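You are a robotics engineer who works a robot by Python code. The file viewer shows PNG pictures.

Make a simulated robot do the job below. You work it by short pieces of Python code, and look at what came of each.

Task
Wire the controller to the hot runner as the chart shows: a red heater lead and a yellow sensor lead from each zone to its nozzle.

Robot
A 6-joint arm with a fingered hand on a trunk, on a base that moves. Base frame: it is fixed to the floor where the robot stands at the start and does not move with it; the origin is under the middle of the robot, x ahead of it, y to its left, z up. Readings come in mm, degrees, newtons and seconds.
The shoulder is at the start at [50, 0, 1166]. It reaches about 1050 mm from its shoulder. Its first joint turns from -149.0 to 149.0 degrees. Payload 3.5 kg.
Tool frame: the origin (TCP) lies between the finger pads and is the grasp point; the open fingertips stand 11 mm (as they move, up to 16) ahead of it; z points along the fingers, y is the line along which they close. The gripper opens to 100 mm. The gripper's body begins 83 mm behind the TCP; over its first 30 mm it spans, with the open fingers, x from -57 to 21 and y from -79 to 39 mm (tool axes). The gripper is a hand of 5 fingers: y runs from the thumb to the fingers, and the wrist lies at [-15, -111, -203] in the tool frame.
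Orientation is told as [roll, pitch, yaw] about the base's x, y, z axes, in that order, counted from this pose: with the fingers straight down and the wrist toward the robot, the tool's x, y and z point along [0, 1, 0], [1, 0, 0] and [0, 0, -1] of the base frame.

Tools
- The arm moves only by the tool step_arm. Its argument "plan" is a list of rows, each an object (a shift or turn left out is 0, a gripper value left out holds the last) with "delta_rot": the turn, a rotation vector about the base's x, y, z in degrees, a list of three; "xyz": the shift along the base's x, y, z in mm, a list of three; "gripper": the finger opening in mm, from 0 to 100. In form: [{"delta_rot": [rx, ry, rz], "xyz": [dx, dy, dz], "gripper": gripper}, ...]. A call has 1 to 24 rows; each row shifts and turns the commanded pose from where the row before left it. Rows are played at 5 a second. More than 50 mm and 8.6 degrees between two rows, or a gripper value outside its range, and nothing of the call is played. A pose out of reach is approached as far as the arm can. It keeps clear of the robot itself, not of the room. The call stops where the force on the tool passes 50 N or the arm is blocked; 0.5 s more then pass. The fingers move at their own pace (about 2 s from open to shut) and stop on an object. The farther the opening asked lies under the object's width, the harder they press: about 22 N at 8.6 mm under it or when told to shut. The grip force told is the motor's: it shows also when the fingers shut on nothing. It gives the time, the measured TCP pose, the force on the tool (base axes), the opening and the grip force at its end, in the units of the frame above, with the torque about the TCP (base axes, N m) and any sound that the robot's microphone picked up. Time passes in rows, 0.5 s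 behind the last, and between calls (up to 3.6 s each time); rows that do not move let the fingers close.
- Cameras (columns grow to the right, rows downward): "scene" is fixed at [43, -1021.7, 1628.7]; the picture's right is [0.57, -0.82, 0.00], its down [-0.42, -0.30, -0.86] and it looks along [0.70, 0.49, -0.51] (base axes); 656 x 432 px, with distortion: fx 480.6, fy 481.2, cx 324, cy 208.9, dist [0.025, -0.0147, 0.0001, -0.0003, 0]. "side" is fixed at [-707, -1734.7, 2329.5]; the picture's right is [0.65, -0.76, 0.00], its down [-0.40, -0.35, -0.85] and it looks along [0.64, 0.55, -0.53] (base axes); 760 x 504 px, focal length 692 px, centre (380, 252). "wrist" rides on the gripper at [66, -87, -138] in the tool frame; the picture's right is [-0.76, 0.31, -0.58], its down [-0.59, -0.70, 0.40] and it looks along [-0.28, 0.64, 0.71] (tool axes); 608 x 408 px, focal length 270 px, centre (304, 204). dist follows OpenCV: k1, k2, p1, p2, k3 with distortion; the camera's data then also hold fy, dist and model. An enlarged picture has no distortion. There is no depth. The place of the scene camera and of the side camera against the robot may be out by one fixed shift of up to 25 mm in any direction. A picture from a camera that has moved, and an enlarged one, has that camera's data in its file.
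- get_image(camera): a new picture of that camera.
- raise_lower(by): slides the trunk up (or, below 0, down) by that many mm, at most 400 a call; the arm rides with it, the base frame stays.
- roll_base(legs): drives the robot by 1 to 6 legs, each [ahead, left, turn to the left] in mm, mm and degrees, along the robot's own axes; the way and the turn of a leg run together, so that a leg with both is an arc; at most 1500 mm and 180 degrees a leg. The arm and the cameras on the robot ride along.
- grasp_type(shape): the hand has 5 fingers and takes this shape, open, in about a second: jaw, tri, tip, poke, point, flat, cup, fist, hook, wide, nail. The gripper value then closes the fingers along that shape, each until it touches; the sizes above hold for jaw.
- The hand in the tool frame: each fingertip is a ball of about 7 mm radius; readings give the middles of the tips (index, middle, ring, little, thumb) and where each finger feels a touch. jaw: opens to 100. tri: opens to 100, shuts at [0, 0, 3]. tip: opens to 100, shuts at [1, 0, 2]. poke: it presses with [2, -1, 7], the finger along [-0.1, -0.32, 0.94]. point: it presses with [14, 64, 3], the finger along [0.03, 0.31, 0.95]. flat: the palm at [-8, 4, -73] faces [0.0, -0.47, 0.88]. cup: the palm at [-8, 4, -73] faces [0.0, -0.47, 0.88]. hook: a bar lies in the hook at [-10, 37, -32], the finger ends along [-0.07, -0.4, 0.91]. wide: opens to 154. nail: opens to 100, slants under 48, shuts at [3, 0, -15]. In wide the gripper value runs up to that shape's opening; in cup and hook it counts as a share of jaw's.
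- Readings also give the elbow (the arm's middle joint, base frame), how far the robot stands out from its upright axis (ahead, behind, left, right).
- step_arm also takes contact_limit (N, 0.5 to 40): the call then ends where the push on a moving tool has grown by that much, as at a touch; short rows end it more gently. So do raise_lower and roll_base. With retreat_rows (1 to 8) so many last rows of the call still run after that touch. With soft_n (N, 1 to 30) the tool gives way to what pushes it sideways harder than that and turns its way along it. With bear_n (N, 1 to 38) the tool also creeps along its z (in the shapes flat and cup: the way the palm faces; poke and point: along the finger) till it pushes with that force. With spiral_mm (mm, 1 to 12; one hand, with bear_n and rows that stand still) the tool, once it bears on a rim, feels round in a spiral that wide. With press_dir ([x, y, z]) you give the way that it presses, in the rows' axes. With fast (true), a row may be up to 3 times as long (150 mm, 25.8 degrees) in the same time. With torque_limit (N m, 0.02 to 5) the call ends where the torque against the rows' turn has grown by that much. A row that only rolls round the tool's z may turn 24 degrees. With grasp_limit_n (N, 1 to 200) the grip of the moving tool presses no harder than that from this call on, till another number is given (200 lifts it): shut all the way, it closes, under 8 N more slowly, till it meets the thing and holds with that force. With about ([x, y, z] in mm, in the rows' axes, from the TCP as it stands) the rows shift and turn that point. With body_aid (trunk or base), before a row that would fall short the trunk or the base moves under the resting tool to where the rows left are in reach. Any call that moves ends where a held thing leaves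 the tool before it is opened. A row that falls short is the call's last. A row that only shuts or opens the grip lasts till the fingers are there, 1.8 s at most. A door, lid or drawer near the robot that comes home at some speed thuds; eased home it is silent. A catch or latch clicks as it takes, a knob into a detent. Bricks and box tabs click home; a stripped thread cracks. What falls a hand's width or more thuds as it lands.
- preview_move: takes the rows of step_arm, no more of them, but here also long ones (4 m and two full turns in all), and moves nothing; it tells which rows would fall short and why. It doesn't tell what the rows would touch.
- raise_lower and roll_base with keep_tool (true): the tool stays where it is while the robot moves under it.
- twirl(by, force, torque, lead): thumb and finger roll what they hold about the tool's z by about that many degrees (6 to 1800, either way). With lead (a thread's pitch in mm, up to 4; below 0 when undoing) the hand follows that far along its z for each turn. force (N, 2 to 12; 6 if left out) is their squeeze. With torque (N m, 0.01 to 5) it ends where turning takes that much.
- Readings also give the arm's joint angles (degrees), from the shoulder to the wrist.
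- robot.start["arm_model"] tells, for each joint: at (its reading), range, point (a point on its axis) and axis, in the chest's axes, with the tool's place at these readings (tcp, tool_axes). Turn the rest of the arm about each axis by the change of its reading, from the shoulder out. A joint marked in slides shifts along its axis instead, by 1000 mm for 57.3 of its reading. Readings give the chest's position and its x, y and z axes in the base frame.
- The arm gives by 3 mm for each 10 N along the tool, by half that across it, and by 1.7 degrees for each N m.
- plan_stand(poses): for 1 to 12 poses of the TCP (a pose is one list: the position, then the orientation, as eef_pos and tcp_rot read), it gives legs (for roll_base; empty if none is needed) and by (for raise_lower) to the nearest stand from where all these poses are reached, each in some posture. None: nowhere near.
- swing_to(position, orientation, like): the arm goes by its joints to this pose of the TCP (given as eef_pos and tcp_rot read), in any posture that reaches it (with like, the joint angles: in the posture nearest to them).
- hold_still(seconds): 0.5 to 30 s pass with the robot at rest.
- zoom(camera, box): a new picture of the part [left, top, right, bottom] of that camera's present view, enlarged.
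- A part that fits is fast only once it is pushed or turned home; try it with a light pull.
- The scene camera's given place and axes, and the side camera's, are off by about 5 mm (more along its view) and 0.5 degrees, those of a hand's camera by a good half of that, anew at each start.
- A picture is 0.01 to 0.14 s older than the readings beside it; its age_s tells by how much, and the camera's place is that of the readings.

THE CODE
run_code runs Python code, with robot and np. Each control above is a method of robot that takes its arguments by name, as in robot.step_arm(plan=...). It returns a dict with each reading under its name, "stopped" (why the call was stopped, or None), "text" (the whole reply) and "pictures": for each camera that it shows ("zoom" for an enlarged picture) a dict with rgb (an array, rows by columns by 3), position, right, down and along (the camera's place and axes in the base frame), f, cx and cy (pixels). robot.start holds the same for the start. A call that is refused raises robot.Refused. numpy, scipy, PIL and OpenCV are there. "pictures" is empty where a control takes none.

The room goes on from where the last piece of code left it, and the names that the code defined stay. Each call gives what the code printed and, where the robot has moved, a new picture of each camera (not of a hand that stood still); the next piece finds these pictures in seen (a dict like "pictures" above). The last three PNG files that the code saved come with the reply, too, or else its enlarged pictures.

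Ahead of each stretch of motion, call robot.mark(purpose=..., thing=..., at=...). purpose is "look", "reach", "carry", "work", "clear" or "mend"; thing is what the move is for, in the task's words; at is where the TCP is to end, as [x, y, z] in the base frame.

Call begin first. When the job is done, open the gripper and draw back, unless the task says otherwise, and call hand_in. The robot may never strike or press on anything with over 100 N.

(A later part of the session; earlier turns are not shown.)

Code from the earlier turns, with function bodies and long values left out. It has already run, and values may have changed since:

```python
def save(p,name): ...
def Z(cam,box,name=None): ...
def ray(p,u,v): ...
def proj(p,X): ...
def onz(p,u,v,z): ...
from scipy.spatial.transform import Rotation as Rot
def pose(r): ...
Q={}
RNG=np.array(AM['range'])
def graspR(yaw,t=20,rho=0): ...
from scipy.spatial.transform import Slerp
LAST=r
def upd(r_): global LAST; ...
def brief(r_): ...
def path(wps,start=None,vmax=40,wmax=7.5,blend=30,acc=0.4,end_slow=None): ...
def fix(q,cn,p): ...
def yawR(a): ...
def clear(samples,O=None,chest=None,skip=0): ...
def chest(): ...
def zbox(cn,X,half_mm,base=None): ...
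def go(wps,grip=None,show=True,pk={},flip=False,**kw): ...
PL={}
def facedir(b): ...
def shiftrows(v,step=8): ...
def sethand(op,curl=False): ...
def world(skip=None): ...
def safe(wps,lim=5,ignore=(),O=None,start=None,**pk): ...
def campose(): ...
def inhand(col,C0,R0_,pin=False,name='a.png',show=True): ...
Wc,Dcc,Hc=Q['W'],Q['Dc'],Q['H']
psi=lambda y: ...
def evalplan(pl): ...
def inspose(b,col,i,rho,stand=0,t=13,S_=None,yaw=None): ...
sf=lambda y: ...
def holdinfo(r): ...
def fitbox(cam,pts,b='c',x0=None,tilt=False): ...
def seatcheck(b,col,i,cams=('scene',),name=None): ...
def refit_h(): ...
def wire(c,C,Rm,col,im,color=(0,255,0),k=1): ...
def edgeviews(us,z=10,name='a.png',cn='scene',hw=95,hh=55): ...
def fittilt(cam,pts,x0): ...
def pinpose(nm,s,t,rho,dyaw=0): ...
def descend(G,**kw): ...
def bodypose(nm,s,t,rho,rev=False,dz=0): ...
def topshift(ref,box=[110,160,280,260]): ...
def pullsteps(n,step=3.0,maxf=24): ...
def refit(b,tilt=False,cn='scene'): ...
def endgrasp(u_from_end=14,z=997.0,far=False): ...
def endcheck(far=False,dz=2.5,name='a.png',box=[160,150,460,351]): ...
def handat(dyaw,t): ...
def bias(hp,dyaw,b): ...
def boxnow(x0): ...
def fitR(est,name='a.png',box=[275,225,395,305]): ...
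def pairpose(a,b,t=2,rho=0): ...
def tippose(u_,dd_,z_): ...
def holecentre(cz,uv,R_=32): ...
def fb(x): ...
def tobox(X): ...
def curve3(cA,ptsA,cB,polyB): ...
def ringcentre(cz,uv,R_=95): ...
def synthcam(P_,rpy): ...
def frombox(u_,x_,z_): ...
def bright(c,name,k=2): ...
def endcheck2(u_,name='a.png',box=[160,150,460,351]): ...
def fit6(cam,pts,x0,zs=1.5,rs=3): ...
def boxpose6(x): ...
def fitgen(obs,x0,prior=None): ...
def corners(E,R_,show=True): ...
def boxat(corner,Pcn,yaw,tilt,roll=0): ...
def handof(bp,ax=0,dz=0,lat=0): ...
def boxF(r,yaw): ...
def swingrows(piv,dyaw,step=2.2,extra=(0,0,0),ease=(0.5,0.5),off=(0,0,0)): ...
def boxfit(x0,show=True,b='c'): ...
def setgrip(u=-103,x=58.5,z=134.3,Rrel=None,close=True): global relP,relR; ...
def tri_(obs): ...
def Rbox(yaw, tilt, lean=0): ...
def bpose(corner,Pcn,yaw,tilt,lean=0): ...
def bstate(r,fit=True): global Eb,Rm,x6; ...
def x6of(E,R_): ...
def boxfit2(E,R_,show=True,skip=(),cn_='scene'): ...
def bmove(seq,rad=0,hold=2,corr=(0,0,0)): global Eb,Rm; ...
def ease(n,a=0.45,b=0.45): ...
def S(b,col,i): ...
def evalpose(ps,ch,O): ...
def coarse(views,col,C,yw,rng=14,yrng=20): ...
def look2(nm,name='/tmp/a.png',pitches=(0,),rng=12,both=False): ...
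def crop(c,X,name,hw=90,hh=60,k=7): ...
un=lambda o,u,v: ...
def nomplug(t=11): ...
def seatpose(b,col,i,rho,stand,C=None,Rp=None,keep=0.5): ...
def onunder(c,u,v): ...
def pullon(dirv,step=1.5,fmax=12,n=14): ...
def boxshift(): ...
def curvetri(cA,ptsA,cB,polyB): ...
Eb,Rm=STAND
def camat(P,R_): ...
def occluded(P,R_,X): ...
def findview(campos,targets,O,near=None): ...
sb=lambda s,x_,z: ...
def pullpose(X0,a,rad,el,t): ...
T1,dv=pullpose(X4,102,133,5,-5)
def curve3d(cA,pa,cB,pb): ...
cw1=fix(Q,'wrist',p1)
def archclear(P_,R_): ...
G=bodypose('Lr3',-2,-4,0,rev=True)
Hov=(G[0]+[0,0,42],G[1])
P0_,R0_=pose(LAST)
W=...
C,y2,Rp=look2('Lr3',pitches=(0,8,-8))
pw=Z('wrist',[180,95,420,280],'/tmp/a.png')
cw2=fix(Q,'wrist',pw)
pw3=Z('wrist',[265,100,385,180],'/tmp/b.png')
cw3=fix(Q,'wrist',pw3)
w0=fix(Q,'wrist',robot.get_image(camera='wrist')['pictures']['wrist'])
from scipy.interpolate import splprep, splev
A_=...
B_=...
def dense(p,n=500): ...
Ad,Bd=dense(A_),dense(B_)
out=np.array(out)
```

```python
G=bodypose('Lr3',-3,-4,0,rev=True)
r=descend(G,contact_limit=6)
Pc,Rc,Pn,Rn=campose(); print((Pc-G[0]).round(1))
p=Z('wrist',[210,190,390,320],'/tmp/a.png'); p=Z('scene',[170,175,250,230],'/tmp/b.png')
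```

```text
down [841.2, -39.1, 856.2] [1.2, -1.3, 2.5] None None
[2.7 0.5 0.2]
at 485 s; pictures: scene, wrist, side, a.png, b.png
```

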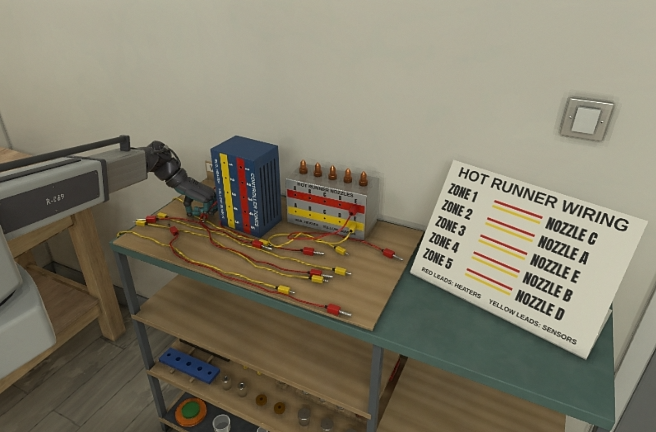

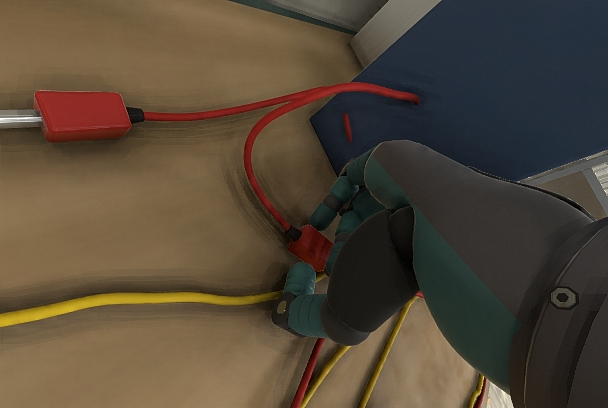

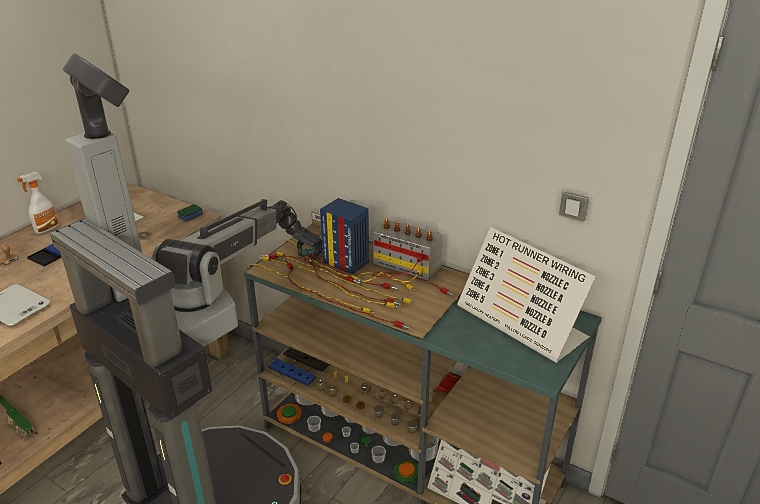

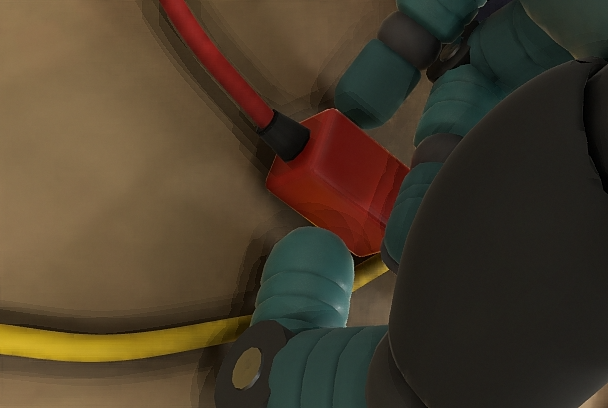

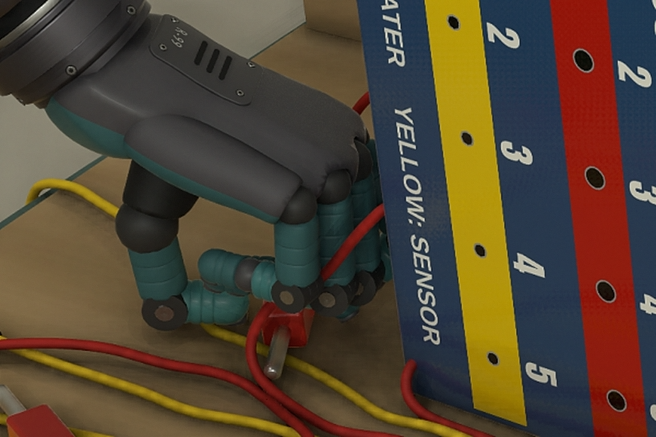

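```python
r=upd(robot.step_arm(plan=[{'gripper':0}],grasp_limit_n=22)); brief(r)
P0_,R0_=pose(LAST); sethand(14,True)
R1=graspR(25,-2,0); W=[(P0_+[14,14,9],R0_),(P0_+[10,22,55],R0_),(np.array([822.,-22,962]),R1)]
safe(W,blend=10,vmax=16,ignore=('Lr3','board'))
robot.mark(purpose='carry',thing='short end of the stuck red heater lead (zone 4)',at=[735,-110,935])
r=go(W,pk=dict(blend=10,vmax=16))
p=Z('wrist',[210,190,390,320],'/tmp/a.png'); p=Z('scene',[150,140,260,230],'/tmp/b.png')
```

```text
stopped: None | t: 486.7 | eef_pos: [841.0, -39.2, 856.0] | tcp_rot: [-4.0, 0.0, -51.1] | force: [0.0, -1.0, 2.8] | mean force: [0.56, -1.04, 2.23] | moment: [0.01, 0.06, 0.02] | grip_width: 9.8 | grasp_force: 21.8 | fingertips: [[3.5, 9.5, -16.4], [-7.6, -13.4, -34.8], [-23.6, -16.3, -42.9], [-33.5, -17.0, -52.4], [2.1, -14.4, -15.7]] | touch: [[3.9, 6.2, -14.2], None, None, None, [2.7, -8.8, -12.8]] | joint angles: [-22.4, 75.7, 0.0, 8.5, -38.4, -71.9, 83.3] | joints allow a turn about the tool's z of: [80.0, -220.0]
rows 10 [] {'board': (11.5, 0, 3), 'Lr3': (2.0, 0, 3), 'Lr3b': (3.6, 0, 3)}
stopped: None | t: 489.3 | eef_pos: [821.3, -21.2, 962.1] | tcp_rot: [-2.0, 0.2, -64.9] | force: [-0.6, 0.3, 0.5] | moment: [0.05, -0.01, 0.01] | grip_width: 7.8 | grasp_force: 21.6 | fingertips: [[3.1, 10.8, -15.2], [-8.3, -15.8, -49.3], [-22.5, -18.4, -54.9], [-31.6, -16.8, -63.6], [2.6, -13.3, -14.7]] | touch: [[3.0, 7.0, -14.0], None, None, None, [2.8, -9.1, -13.1]] | joint angles: [-25.0, 85.5, 0.0, 8.0, -36.8, -87.9, 91.5] | joints allow a turn about the tool's z of: [50.0, -210.0]
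at 490 s; pictures: scene, wrist, side, a.png, b.png
```

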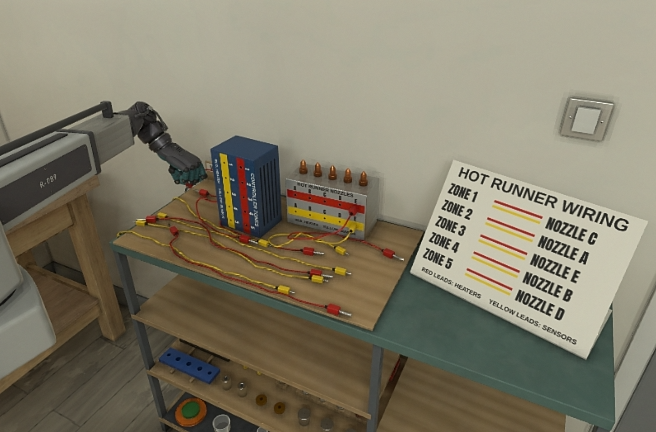

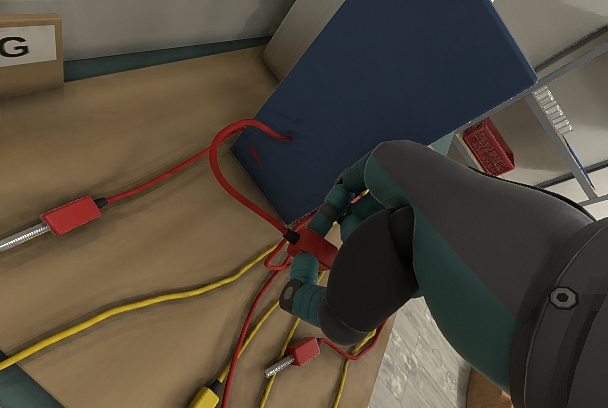

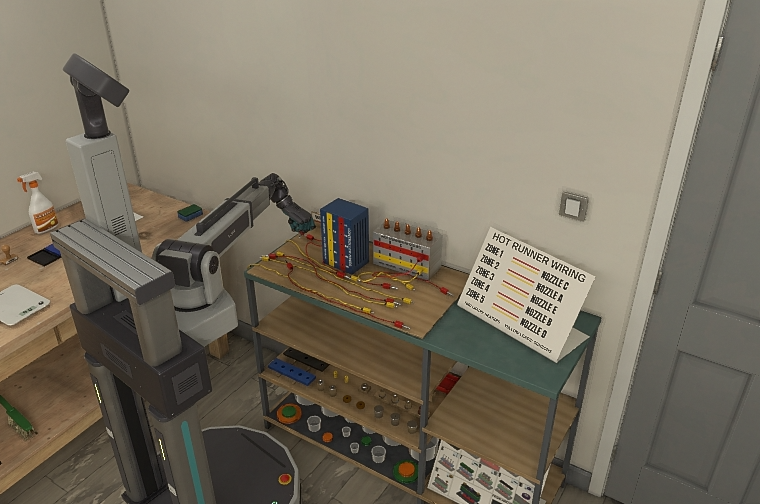

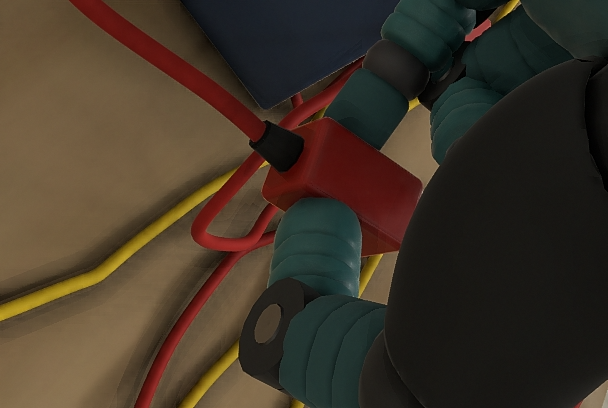

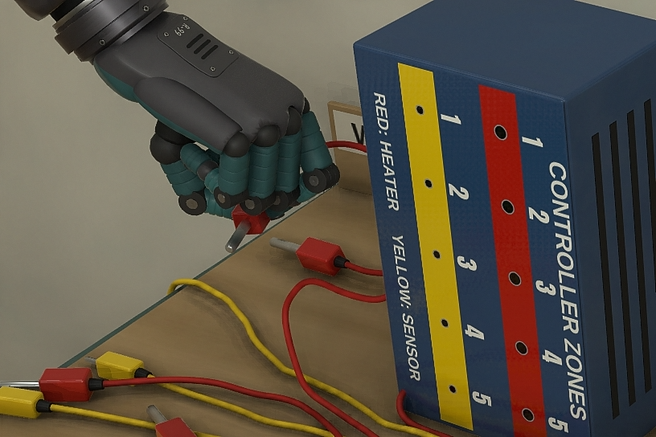

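```python
PL.pop('Lr3',None)
Cr,Rr=inhand('r',np.array([-2.,-1,-15.5]),yawR(180),name='/tmp/c.png')
BE=Cr-Rr[:,0]*23; print('boot end in tool',BE)
nF=facedir('c'); print(nF, RNG)
def bootat(X,yw,t=0,rho=0):
    R_=graspR(yw,t,rho); return (X-R_@BE,R_)
T2=bootat(sb(84,-92,-8),5.5,4); T1=bootat(sb(105,-55,-60),15,0)
print(evalpose([T1,T2,(T2[0]-nF*40,T2[1])],chest()[0],world()))
safe([T1,T2],vmax=22)
```

```text
in hand [ -1.5  -1.7 -13.3] [  4.2 174.7   4.8] [(313, 0)] 8.7
boot end in tool [ 21.4  -3.8 -15. ]
[1.  0.1 0. ] [[-147.  147.]
 [  38.  138.]
 [   0.    0.]
 [   0.   19.]
 [-164.  164.]
 [-115.  115.]
 [-172.  172.]]
(25, np.float64(-0.2), 25, (40, '', 0), array([-36., -88., 112.]))
rows 9 [] {}
at 492 s; pictures: c.png
```

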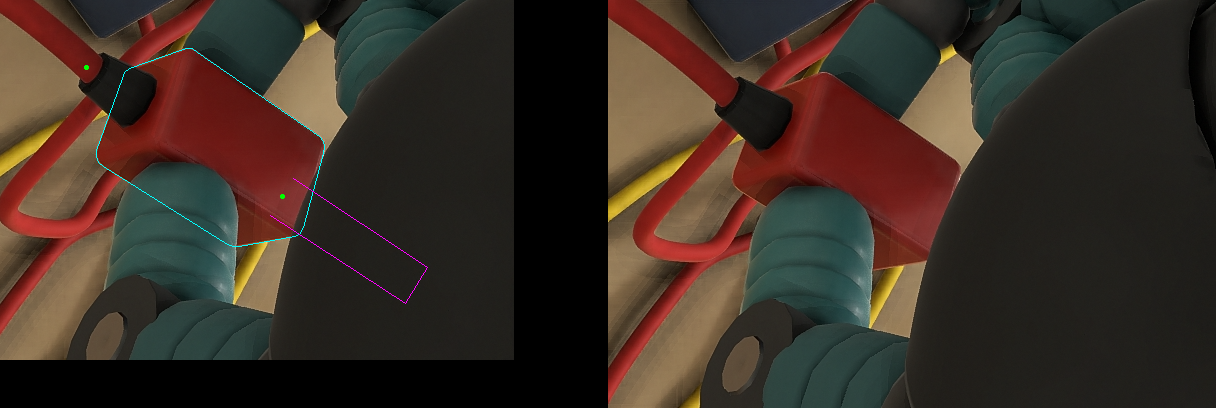

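```python
r=go([T1,T2],pk=dict(vmax=22))
r=upd(robot.step_arm(plan=shiftrows(-nF*32,3),contact_limit=3.5)); brief(r)
def bootb():
    Pc,Rc,_,_=campose(); b=tobox(Pc+Rc@BE); return np.array([Wc/2-b[0],b[1],b[2]]).round(1)
print(bootb())
w0=robot.get_image(camera='wrist')['pictures']['wrist']
p=zbox('wrist',sb(78,35,0),50,w0); save(p,'/tmp/a.png'); p=Z('scene',[150,160,260,240],'/tmp/b.png')
```

```text
stopped: None | t: 494.1 | eef_pos: [719.2, -117.7, 925.7] | tcp_rot: [4.0, -0.1, -84.2] | force: [0.3, 1.0, -0.6] | moment: [0.0, 0.0, -0.02] | grip_width: 7.8 | grasp_force: 22.2 | fingertips: [[3.1, 10.8, -15.2], [-8.3, -15.8, -49.3], [-22.5, -18.4, -54.9], [-31.6, -16.8, -63.6], [2.6, -13.3, -14.7]] | touch: [[2.8, 7.7, -14.0], None, None, None, [2.8, -9.9, -13.1]] | joint angles: [-20.4, 80.1, 0.0, 1.9, -36.7, -88.0, 110.1] | joints allow a turn about the tool's z of: [70.0, -10.0]
stopped: stopped in row 7: the force on the tool changed by as much as was asked; the commanded pose now lies on the row's line, as far along as the tool got | t: 496.0 | eef_pos: [703.2, -118.8, 925.2] | tcp_rot: [3.7, -0.3, -84.3] | force: [2.2, -0.2, 1.5] | moment: [-0.04, 0.02, 0.02] | grip_width: 7.7 | grasp_force: 22.1 | fingertips: [[3.1, 10.8, -15.2], [-8.3, -15.8, -49.3], [-22.5, -18.4, -54.9], [-31.6, -16.8, -63.6], [2.5, -13.9, -14.1]] | touch: [[2.3, 6.7, -14.6], None, None, None, [3.3, -9.1, -13.8]] | joint angles: [-20.9, 79.9, 0.0, 1.0, -36.7, -88.2, 110.5] | joints allow a turn about the tool's z of: [70.0, 0.0] | stopped in row 7: the force on the tool changed by as much as was asked; the commanded pose now lies on the row's line, as far along as the tool got
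[  83.  -107.4   -5.6]
at 496 s; pictures: scene, wrist, side, a.png, b.png
```

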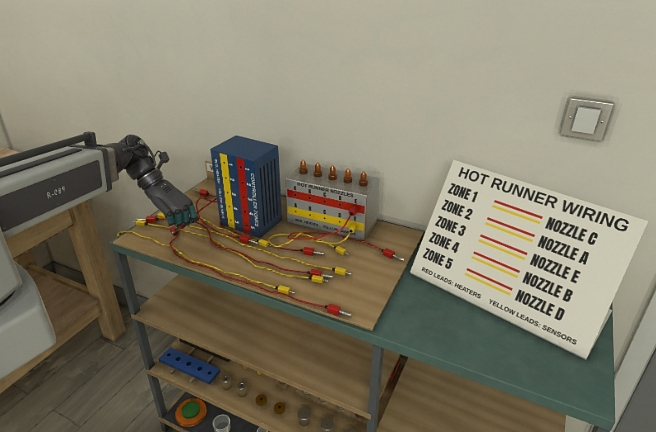

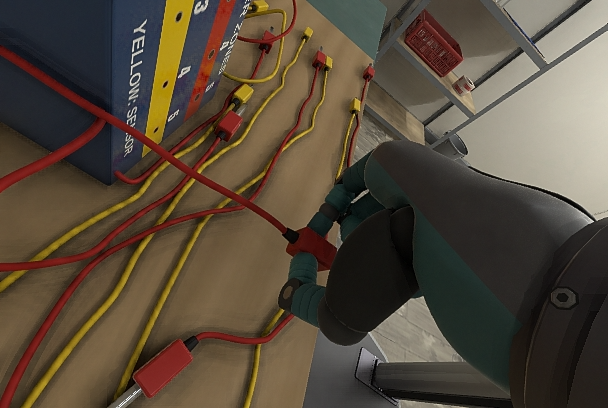

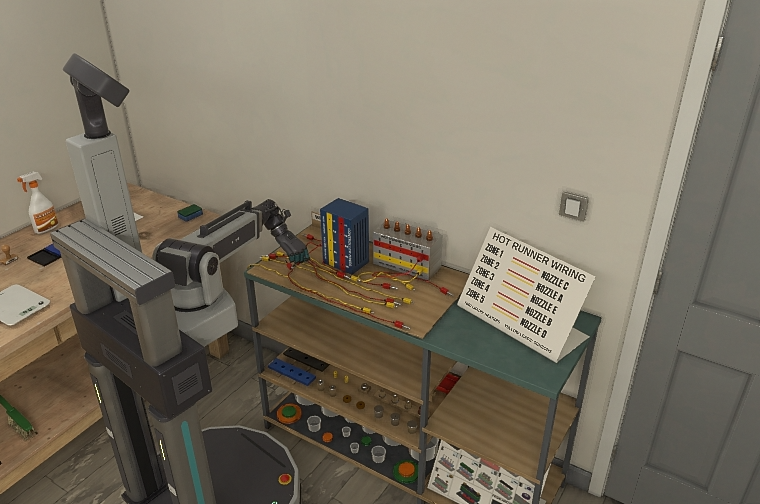

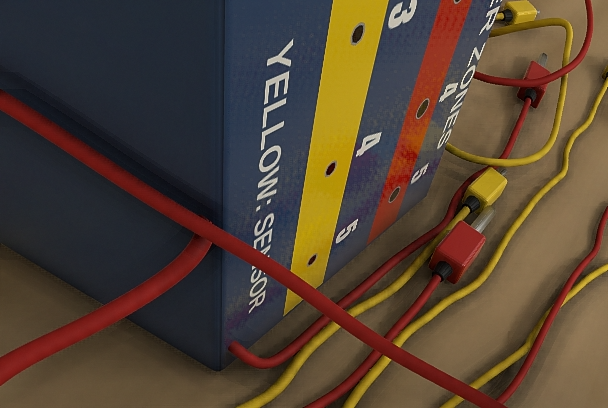

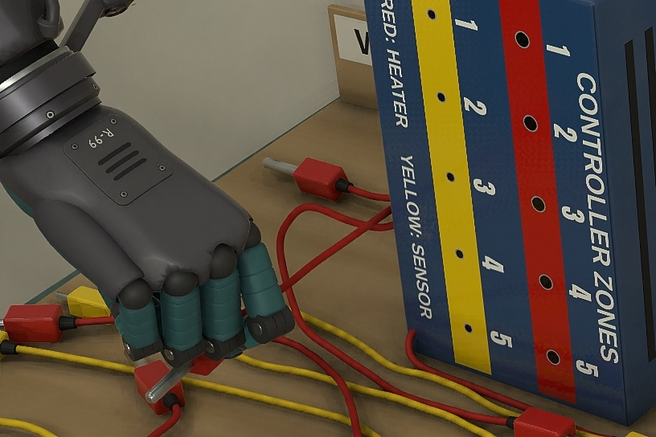

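```python
X3=sb(79,0,0)
o=pullon(-nF,step=1.5,fmax=10,n=9)
Cr,Rr=inhand('r',Cr,Rr,name='/tmp/c.png'); BE=Cr-Rr[:,0]*23; print(BE,bootb())
w0=robot.get_image(camera='wrist')['pictures']['wrist']
p=Z('wrist',[0,0,150,130],'/tmp/a.png')
```

```text
0 127.5 3.4 [ 3.3  1.  -0.2] tips [3.1, 10.8, -15.2] [2.5, -13.9, -14.1] 21.5 None None
1 127.9 4.8 [ 4.8  0.3 -0.5] tips [3.1, 10.8, -15.2] [2.5, -13.9, -14.1] 21.7 None None
2 129.5 5.7 [ 5.6  1.  -0.1] tips [3.1, 10.8, -15.2] [2.5, -13.9, -14.1] 21.5 None None
3 131.6 6.9 [6.9 0.6 0.3] tips [3.1, 10.8, -15.2] [2.5, -13.9, -14.1] 21.6 None None
4 131.5 7.2 [ 7.2  0.5 -0.7] tips [3.1, 10.8, -15.2] [2.5, -13.9, -14.1] 22.0 None None
5 133.1 7.5 [ 7.5  0.8 -0.8] tips [3.1, 10.8, -15.2] [3.6, -14.0, -13.8] 21.3 None None
6 134.5 9.3 [9.2 2.  0. ] tips [3.7, 9.3, -15.3] [3.6, -14.0, -13.8] 21.9 None None
7 137.9 9.4 [ 9.3  1.6 -0.6] tips [3.7, 10.9, -15.0] [3.0, -14.0, -13.9] 21.9 None None
8 137.2 11.3 [11.3  0.2  0.3] tips [3.7, 10.9, -15.0] [3.0, -14.0, -13.9] 22.1 None None
in hand [  1.8  -2.  -12.8] [  2.9 176.3   4.4] [(406, 0)] 6.8
[ 24.7  -3.5 -14. ] [  79.9 -115.2   -5.3]
at 503 s; pictures: scene, wrist, side, c.png, a.png
```

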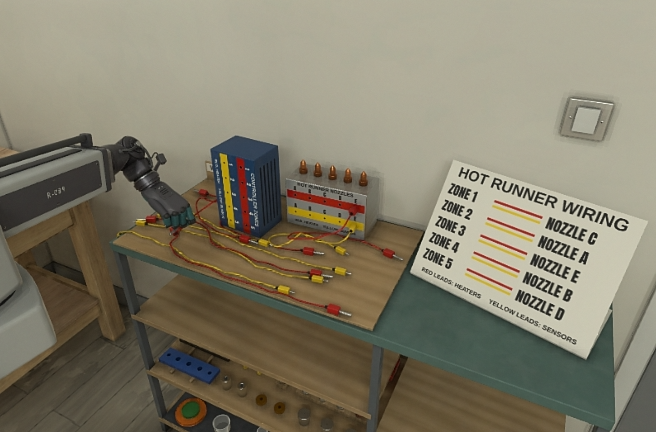

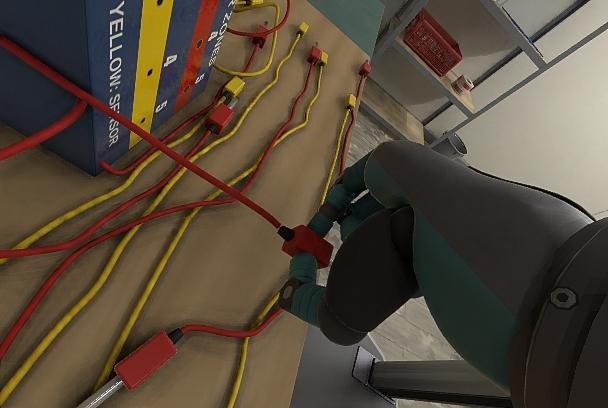

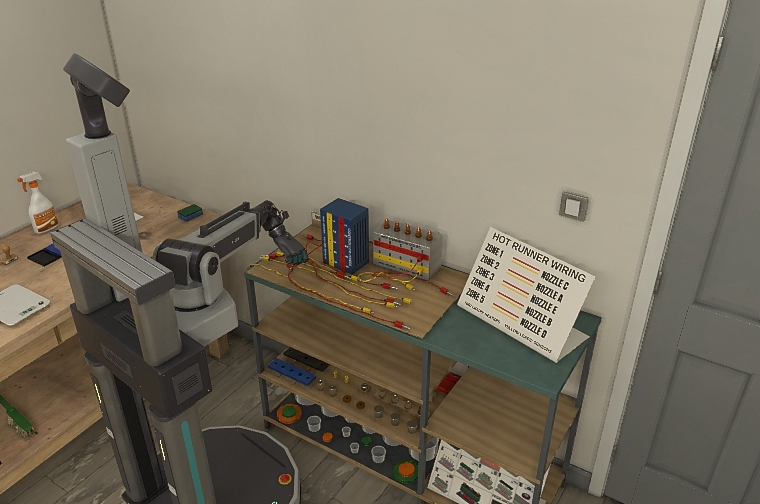

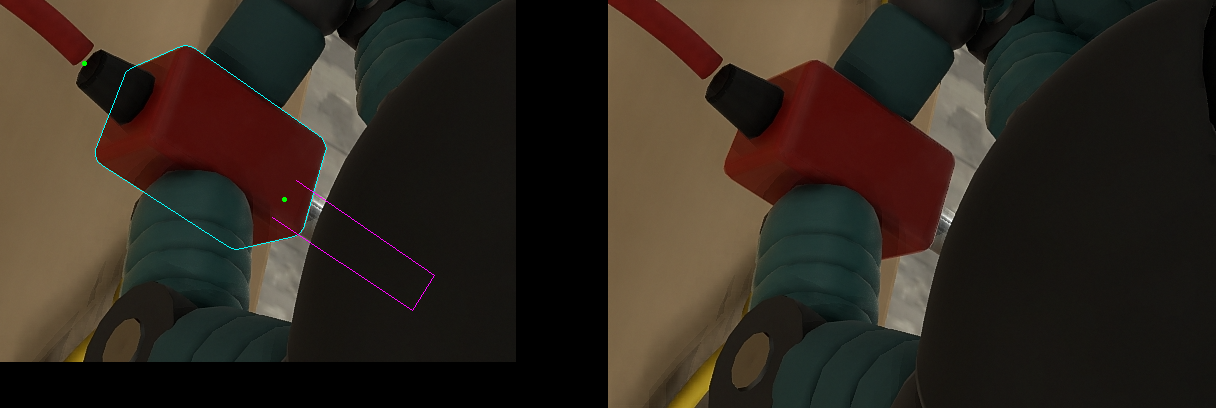

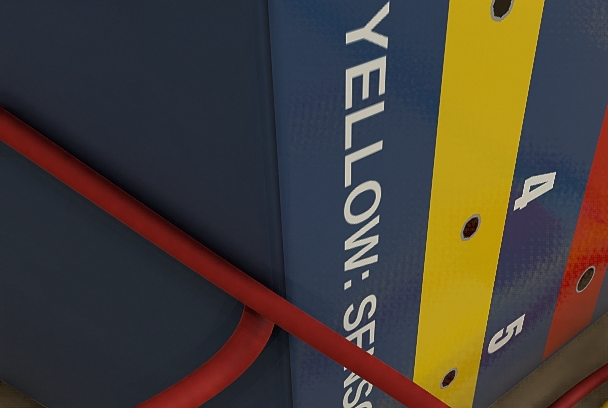

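```python
r=upd(robot.step_arm(plan=shiftrows(nF*20,10))); print(r['force'],r['eef_pos'])
Cr,Rr=inhand('r',Cr,Rr,name='/tmp/c.png'); BE=Cr-Rr[:,0]*23; print(BE,bootb())
w0=fix(Q,'wrist',robot.get_image(camera='wrist')['pictures']['wrist'])
print('y4',[onz(cw2,u,v,862.3).round() for u,v in []])
sc=fix(Q,'scene',Z('scene',[110,160,260,260],'/tmp/b.png')); sd=fix(Q,'side',Z('side',[245,210,345,280],'/tmp/a.png'))
ch=chest()[0]; sethand(14,True)
for yw in (-30,-40,-50,-60,-70):
    R_=graspR(yw,0,0); print(yw,evalpose([(np.array([878,70,868.3])-R_@Cr,R_)],ch,world()))
sethand(26)
for yw in (100,110,120):
  for t,rho in ((20,0),(25,0),(28,0),(28,-6)):
    PL['Lr3']=(np.array([878,70,868.]),yw); G=bodypose('Lr3',-5,t,rho,dz=1); cl=clear([G],world('Lr3')); print(yw,t,rho,evalpose([G],ch,world('Lr3'))[:3],cl)
PL.pop('Lr3')
```

```text
[-0.7, -0.2, -0.3] [709.3, -118.8, 926.2]
in hand [  0.4  -1.7 -12.7] [  2.5 174.    3.7] [(386, 0)] 10.7
[ 23.3  -4.1 -13.7] [  81.8 -100.5   -6.8]
y4 []
-30 (5, np.float64(-0.1), 5, (3.3, 'board', 3), array([ -21., -110.,  145.]))
-40 (2, np.float64(-0.7), 2, (3.3, 'board', 3), array([ -16., -113.,  154.]))
-50 (0, np.float64(-1.2), 0, (3.3, 'board', 3), array([ -10., -115.,  163.]))
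-60 (-1, np.float64(-1.6), -1, (3.3, 'board', 3), array([  -5., -116.,  173.]))
-70 (-6, np.float64(-1.8), -41, (3.3, 'board', 3), array([   1., -116., -178.]))
100 20 0 (36, np.float64(8.1), 79) {'c': (35.0, 0, 15), 'board': (2.4, 0, 0)}
100 25 0 (35, np.float64(8.2), 79) {'c': (21.7, 0, 15), 'board': (2.4, 0, 0)}
100 28 0 (34, np.float64(8.2), 78) {'c': (14.3, 0, 15), 'board': (0.4, 0, 10)}
100 28 -6 (33, np.float64(7.6), 84) {'c': (23.6, 0, 15), 'board': (0.5, 0, 0)}
110 20 0 (36, np.float64(8.9), 74) {'c': (12.5, 0, 15), 'board': (2.4, 0, 0)}
110 25 0 (35, np.float64(9.2), 72) {'c': (-2.1, 0, 15), 'board': (2.4, 0, 0)}
110 28 0 (35, np.float64(9.3), 71) {'c': (-10.5, 0, 15), 'board': (0.4, 0, 10)}
110 28 -6 (34, np.float64(8.7), 74) {'c': (-5.5, 0, 15), 'board': (0.5, 0, 0)}
120 20 0 (36, np.float64(9.0), 66) {'c': (-4.9, 0, 15), 'board': (2.4, 0, 0)}
120 25 0 (36, np.float64(8.6), 62) {'c': (-18.3, 0, 15), 'board': (2.4, 0, 0)}
120 28 0 (36, np.float64(8.4), 59) {'c': (-26.0, 0, 15), 'board': (0.4, 0, 10)}
120 28 -6 (34, np.float64(9.0), 53) {'c': (-31.4, 0, 15), 'board': (0.5, 0, 0)}
at 504 s; pictures: scene, wrist, side, c.png, b.png, a.png
```

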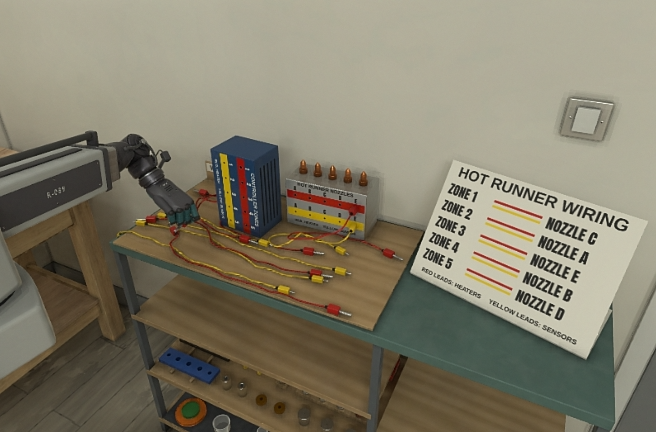

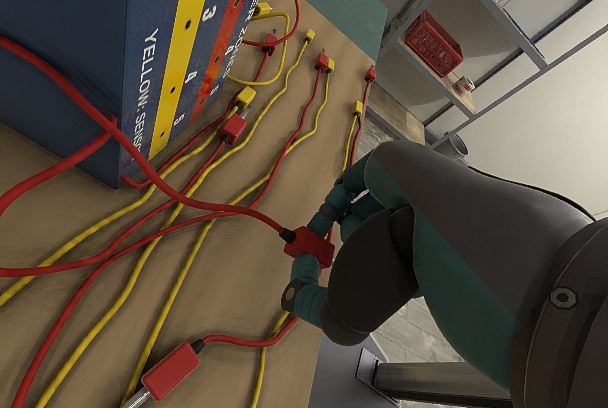

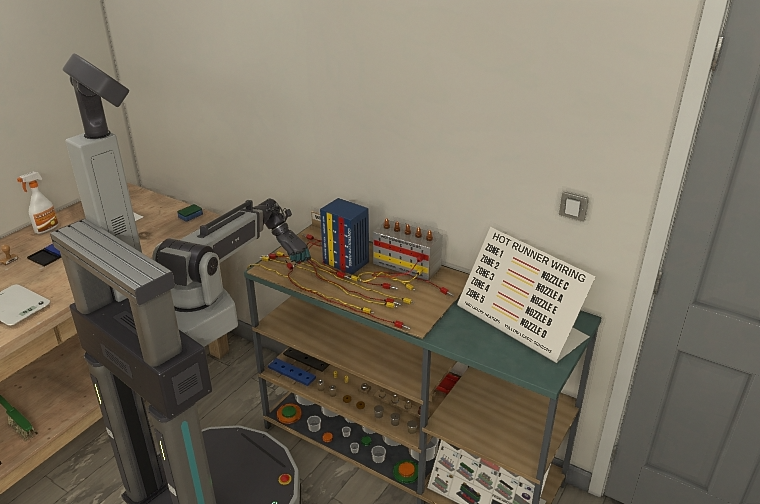

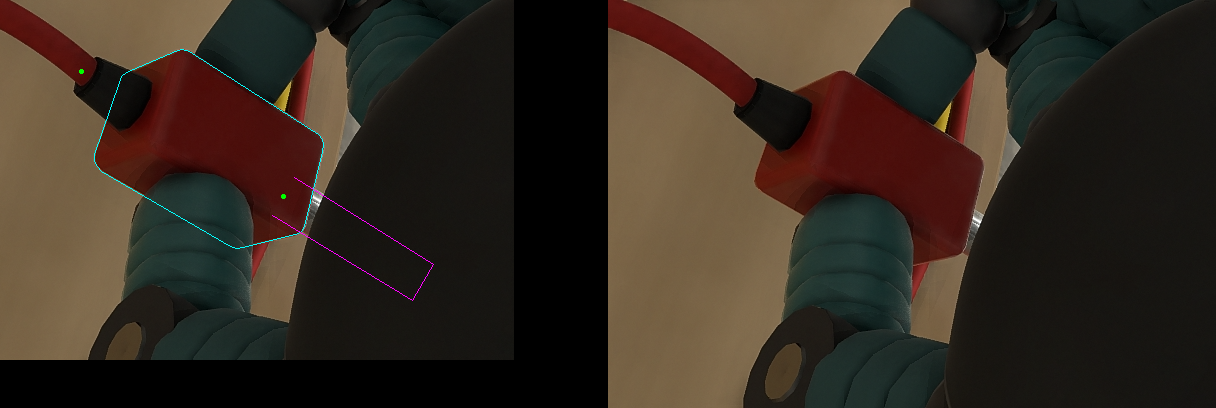

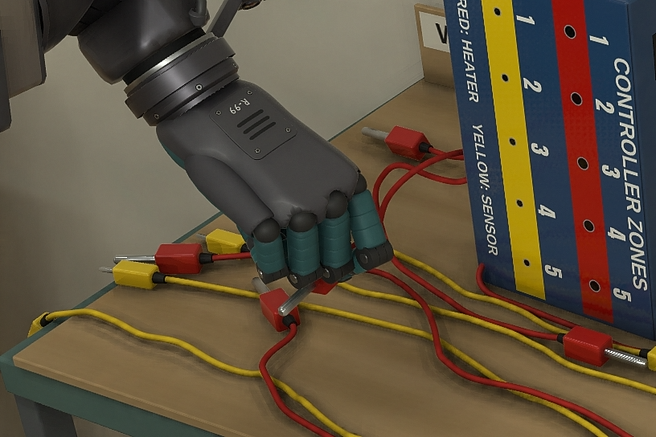

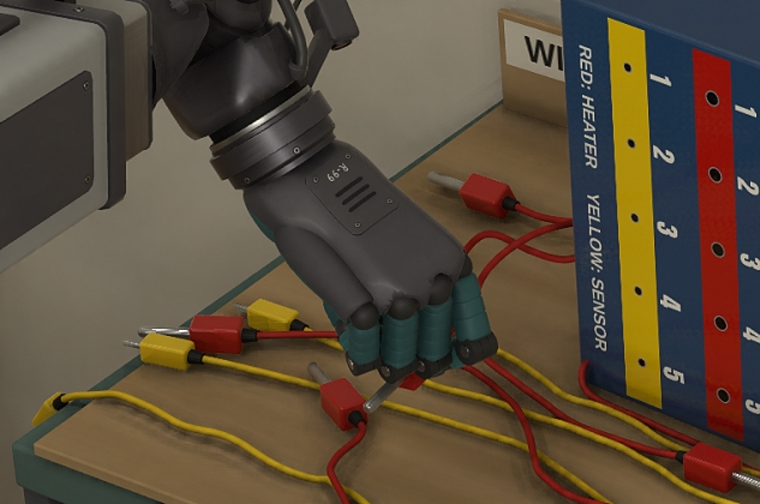

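```python
k=cw2['f']/270
f2z=lambda u,v:((u-304)*k+cw2['cx'],(v-204)*k+cw2['cy'])
print('y4',[onz(cw2,*f2z(u,v),862.3)[:2].round() for u,v in [(0,322),(60,312),(120,301),(180,303),(240,299),(270,292)]])
print('Lr4 boot, pin',onz(cw2,*f2z(127,155),868).round(),onz(cw2,*f2z(42,164),868).round(),'cord',[onz(cw2,*f2z(u,v),864).round() for u,v in [(160,153),(200,145)]])
sethand(14,True)
for yw in (-25,-35,-45):
  for t,rho in ((0,0),(10,0),(16,0),(10,8),(10,-8)):
    R_=graspR(yw,t,rho); print(yw,t,rho,evalpose([(np.array([872,55,872.])-R_@Cr,R_)],ch,world()))
```

```text
y4 [array([859.,  95.]), array([855.,  77.]), array([851.,  55.]), array([838.,  29.]), array([826.,  -6.]), array([821., -29.])]
Lr4 boot, pin [930.  34. 868.] [926.  71. 868.] cord [array([932.,  14., 864.]), array([938., -15., 864.])]
-25 0 0 (7, np.float64(1.0), 7, (7.0, 'board', 3), array([ -23., -108.,  140.]))
-25 10 0 (12, np.float64(2.1), 12, (7.5, 'board', 3), array([ -29., -103.,  146.]))
-25 16 0 (14, np.float64(2.6), 14, (7.7, 'board', 0), array([ -33., -101.,  150.]))
-25 10 8 (18, np.float64(3.4), 18, (5.3, 'board', 3), array([-24., -97., 147.]))
-25 10 -8 (6, np.float64(0.7), 6, (5.8, 'board', 0), array([ -34., -109.,  145.]))
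-35 0 0 (4, np.float64(0.3), 4, (7.0, 'board', 3), array([ -19., -111.,  149.]))
-35 10 0 (7, np.float64(1.1), 7, (7.5, 'board', 3), array([ -25., -108.,  155.]))
-35 16 0 (9, np.float64(1.5), 9, (7.7, 'board', 0), array([ -29., -106.,  158.]))
-35 10 8 (14, np.float64(2.6), 14, (5.3, 'board', 3), array([ -21., -101.,  156.]))
-35 10 -8 (1, np.float64(-0.3), 1, (5.8, 'board', 0), array([ -29., -114.,  153.]))
-45 0 0 (1, np.float64(-0.3), 1, (7.0, 'board', 3), array([ -14., -114.,  158.]))
-45 10 0 (4, np.float64(0.2), 4, (7.5, 'board', 3), array([ -20., -111.,  163.]))
-45 16 0 (5, np.float64(0.5), 5, (7.7, 'board', 0), array([ -24., -110.,  166.]))
-45 10 8 (8, np.float64(1.8), 11, (5.3, 'board', 3), array([ -17., -104.,  164.]))
-45 10 -8 (-3, np.float64(-1.3), -3, (5.8, 'board', 0), array([ -23., -118.,  161.]))
at 504 s; pictures: none, as the robot has not moved
```

```python
N4=np.array([903,-101,941.5])
Rd=graspR(-35,7,5); Pd=np.array([876,63,869.6])-Rd@Cr; print(Pd,(Rd@Rr)[:,0],'pin tip z',(Pd+Rd@(Cr+Rr[:,0]*43.5))[2])
W=[bootat(np.array([785,-20,945.]),-12,5,2),(Pd+[-3,-6,34],Rd),(Pd+[0,0,3],Rd)]
sm=path(W,vmax=28,blend=18); print([round(np.linalg.norm(P_+R_@BE-N4)) for P_,R_ in sm]); safe(W,vmax=28,blend=18,ignore=('board',))
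robot.mark(purpose='carry',thing='short end of the stuck red heater lead (zone 4), laid down for a regrip',at=[float(x) for x in Pd])
r=go(W,pk=dict(vmax=28,blend=18))
p=Z('wrist',[180,170,420,330],'/tmp/a.png'); print(campose()[0]-Pd)
```

```text
[876.6  61.9 856.8] [-0.9  0.5 -0.2] pin tip z 862.0737464998276
[167, 157, 148, 143, 141, 134, 131, 133, 139, 150, 160, 166]
rows 12 [] {'board': (6.5, 10, 3)}
stopped: None | t: 506.4 | eef_pos: [879.7, 60.6, 859.1] | tcp_rot: [7.1, 5.3, -125.1] | force: [0.6, -0.4, 0.5] | moment: [0.02, 0.0, -0.06] | grip_width: 7.4 | grasp_force: 21.5 | fingertips: [[3.7, 10.9, -15.0], [-8.3, -15.8, -49.3], [-22.5, -18.4, -54.9], [-31.6, -16.8, -63.6], [0.8, -13.9, -14.1]] | touch: [[2.9, 7.3, -14.0], None, None, None, [2.2, -9.2, -12.2]] | joint angles: [-26.5, 79.3, 0.0, 17.6, -20.3, -104.6, 153.6] | joints allow a turn about the tool's z of: [20.0, -140.0]
[ 3.1 -2.6  3.4]
at 507 s; pictures: scene, wrist, side, a.png
```

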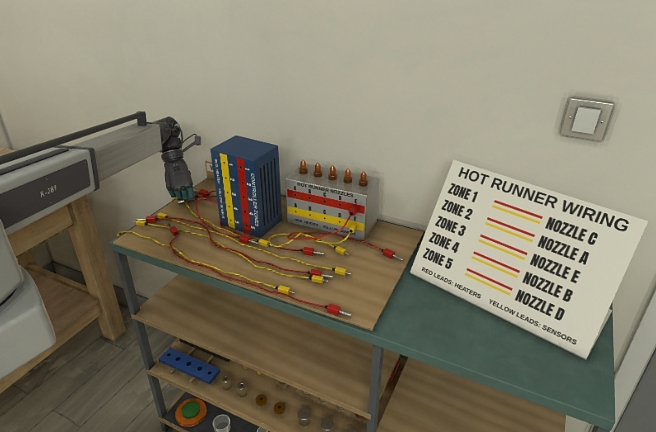

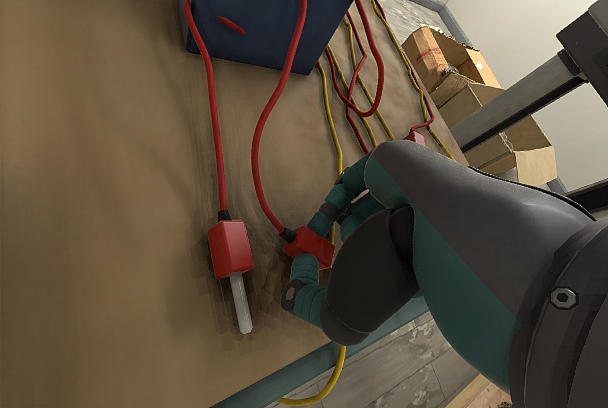

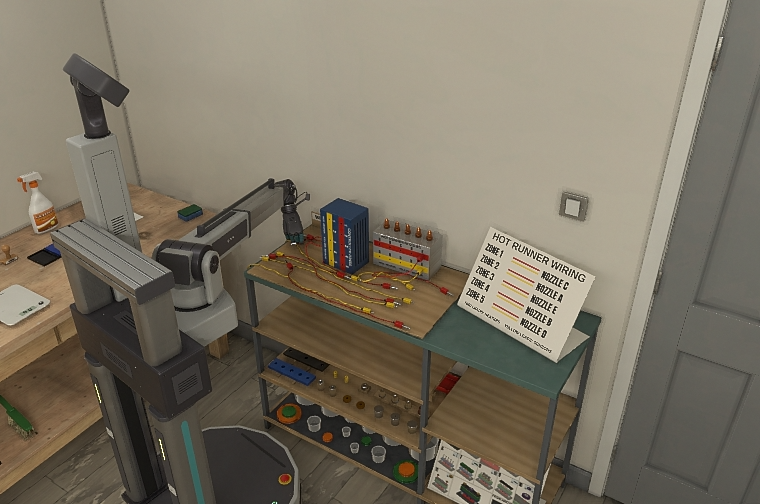

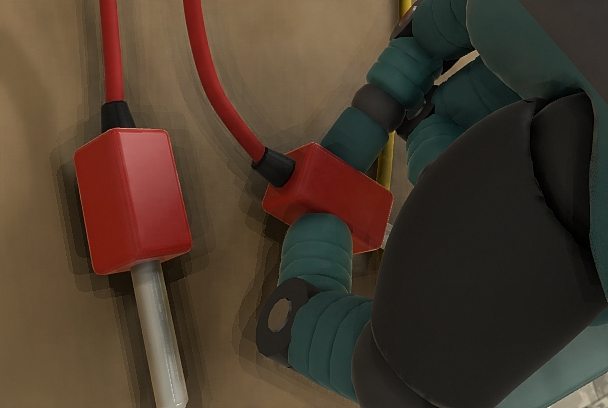

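```python
robot.mark(purpose='clear',thing='short end of the stuck red heater lead (zone 4)',at=[885,75,890])
r=upd(robot.step_arm(plan=[{'xyz':[-1.5,1,-2.6]},{'gripper':26}])); print(r['force'])
r=upd(robot.step_arm(plan=shiftrows(np.array([2,22,1.]),8)+shiftrows(np.array([0,2,16.]),8))); brief(r)
p=Z('wrist',[180,130,420,290],'/tmp/a.png')
```

```text
[0.2, 0.6, 1.1]
stopped: None | t: 510.7 | eef_pos: [879.5, 87.7, 873.2] | tcp_rot: [7.1, 5.3, -125.1] | force: [0.8, -0.7, 1.7] | moment: [0.04, -0.02, 0.01] | grip_width: 26.5 | grasp_force: 0.1 | fingertips: [[2.8, 20.4, -13.9], [-8.8, -12.2, -32.1], [-23.0, -16.4, -40.7], [-33.2, -15.5, -48.6], [2.1, -21.2, -14.7]] | joint angles: [-28.2, 80.5, 0.0, 18.1, -19.7, -106.2, 154.7] | joints allow a turn about the tool's z of: [20.0, -320.0]
at 511 s; pictures: scene, wrist, side, a.png
```

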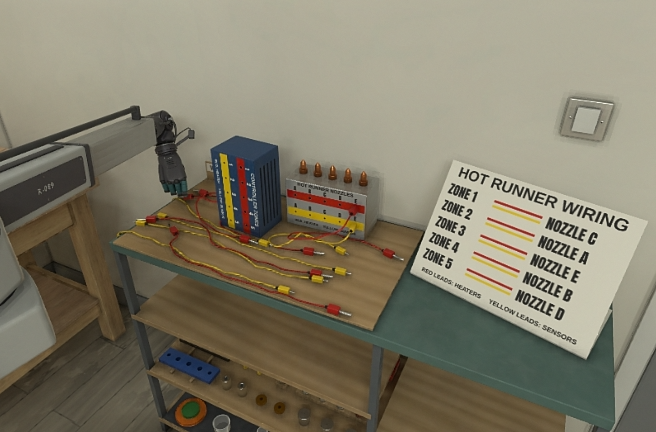

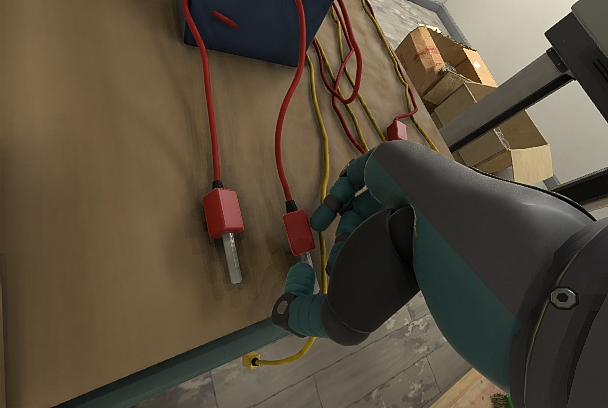

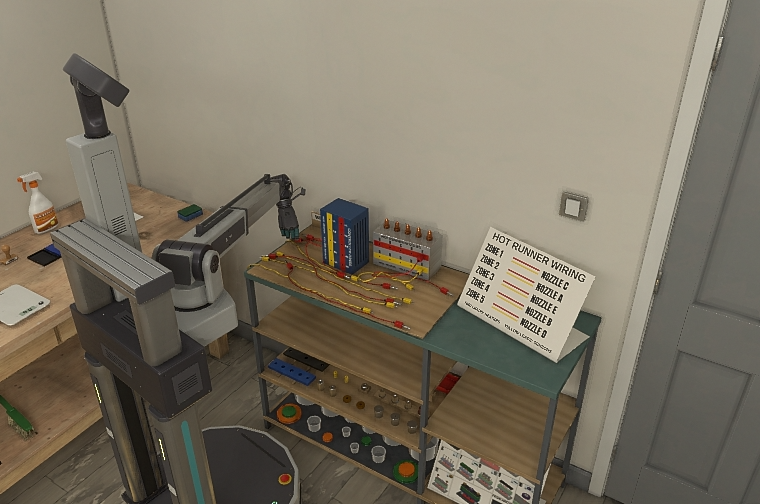

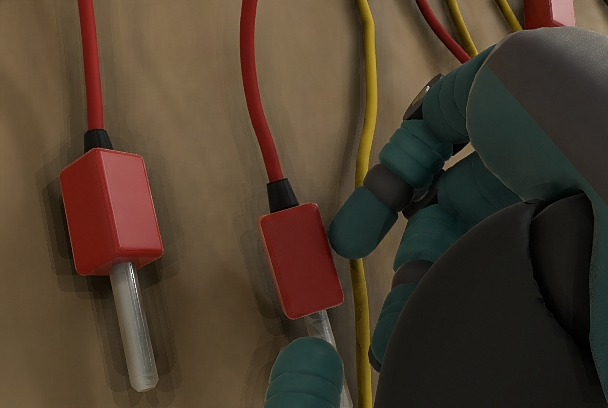

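```python
w0=fix(Q,'wrist',robot.get_image(camera='wrist')['pictures']['wrist'])
Xc=onz(w0,298.5,232,870); Xb=onz(w0,290,201,869); print(Xc,Xb,np.degrees(np.arctan2(*(Xc-Xb)[1::-1])))
PL['Lr3']=(Xc,float(np.degrees(np.arctan2(*(Xc-Xb)[1::-1])))); PL['Lr4']=(np.array([928,57,868.]),96.)
sethand(25); ch=chest()[0]
for yw,t,rho in ((102,26,-3),(105,24,-3)):
    old=PL['Lr3']; PL['Lr3']=(old[0],yw); G=bodypose('Lr3',-5,t,rho,dz=1); PL['Lr3']=old; print(G[0],evalpose([G],ch,world('Lr3')),clear([G],world('Lr3')))
PL['Lr3']=(old[0],102); G=bodypose('Lr3',-5,26,-3,dz=1); PL['Lr3']=old
Hov=(G[0]+[0,4,27],G[1]); P0_,R0_=pose(LAST)
W=[(P0_+[0,0,22],graspR(-25,7,4)),(Hov[0]+[0,8,14],graspR(40,12,0)),Hov]
safe(W,blend=15)
robot.mark(purpose='reach',thing='short end of the stuck red heater lead (zone 4)',at=[float(x) for x in G[0]])
r=go(W,grip=25,pk=dict(blend=15))
C,y2,Rp=look2('Lr3',pitches=(0,))
```

```text
[876.8  70.7 870. ] [878.4  46.5 869. ] 93.86115361264564
[877.8  69.6 854.9] (34, np.float64(7.9), 80, (1.4, 'board', 0), array([ 37., -35., -15.])) {'c': (19.3, 0, 15), 'board': (1.4, 0, 0), 'Lr4': (6.5, 0, 8), 'Lr4b': (8.4, 0, 8), 'Lr4p': (14.2, 0, 3)}
[877.9  69.2 854.7] (35, np.float64(8.2), 79, (1.4, 'board', 0), array([ 36., -36., -17.])) {'c': (16.5, 0, 15), 'board': (1.4, 0, 0), 'Lr4': (4.1, 0, 8), 'Lr4b': (7.0, 0, 8), 'Lr4p': (14.0, 0, 3)}
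rows 21 [] {}
stopped: None | t: 516.0 | eef_pos: [877.2, 72.7, 882.0] | tcp_rot: [26.2, -3.0, 12.0] | force: [0.3, 0.0, 0.2] | moment: [0.0, 0.0, 0.0] | grip_width: 25.4 | grasp_force: 0.0 | fingertips: [[2.5, 20.0, -14.1], [-8.8, -12.2, -32.1], [-23.0, -16.4, -40.7], [-33.2, -15.5, -48.6], [2.1, -21.2, -14.7]] | joint angles: [-13.0, 74.6, 0.0, 7.5, 34.9, -36.6, -12.0] | joints allow a turn about the tool's z of: [160.0, -140.0]
Lr3 was [876.8  70.7] 93.9 now [872.1  70.2 868.1] pitch,yaw,roll [ -0.1 103.6   0.2] [(305, 36)] 54.7
at 516 s; pictures: scene, wrist, side, a.png
```

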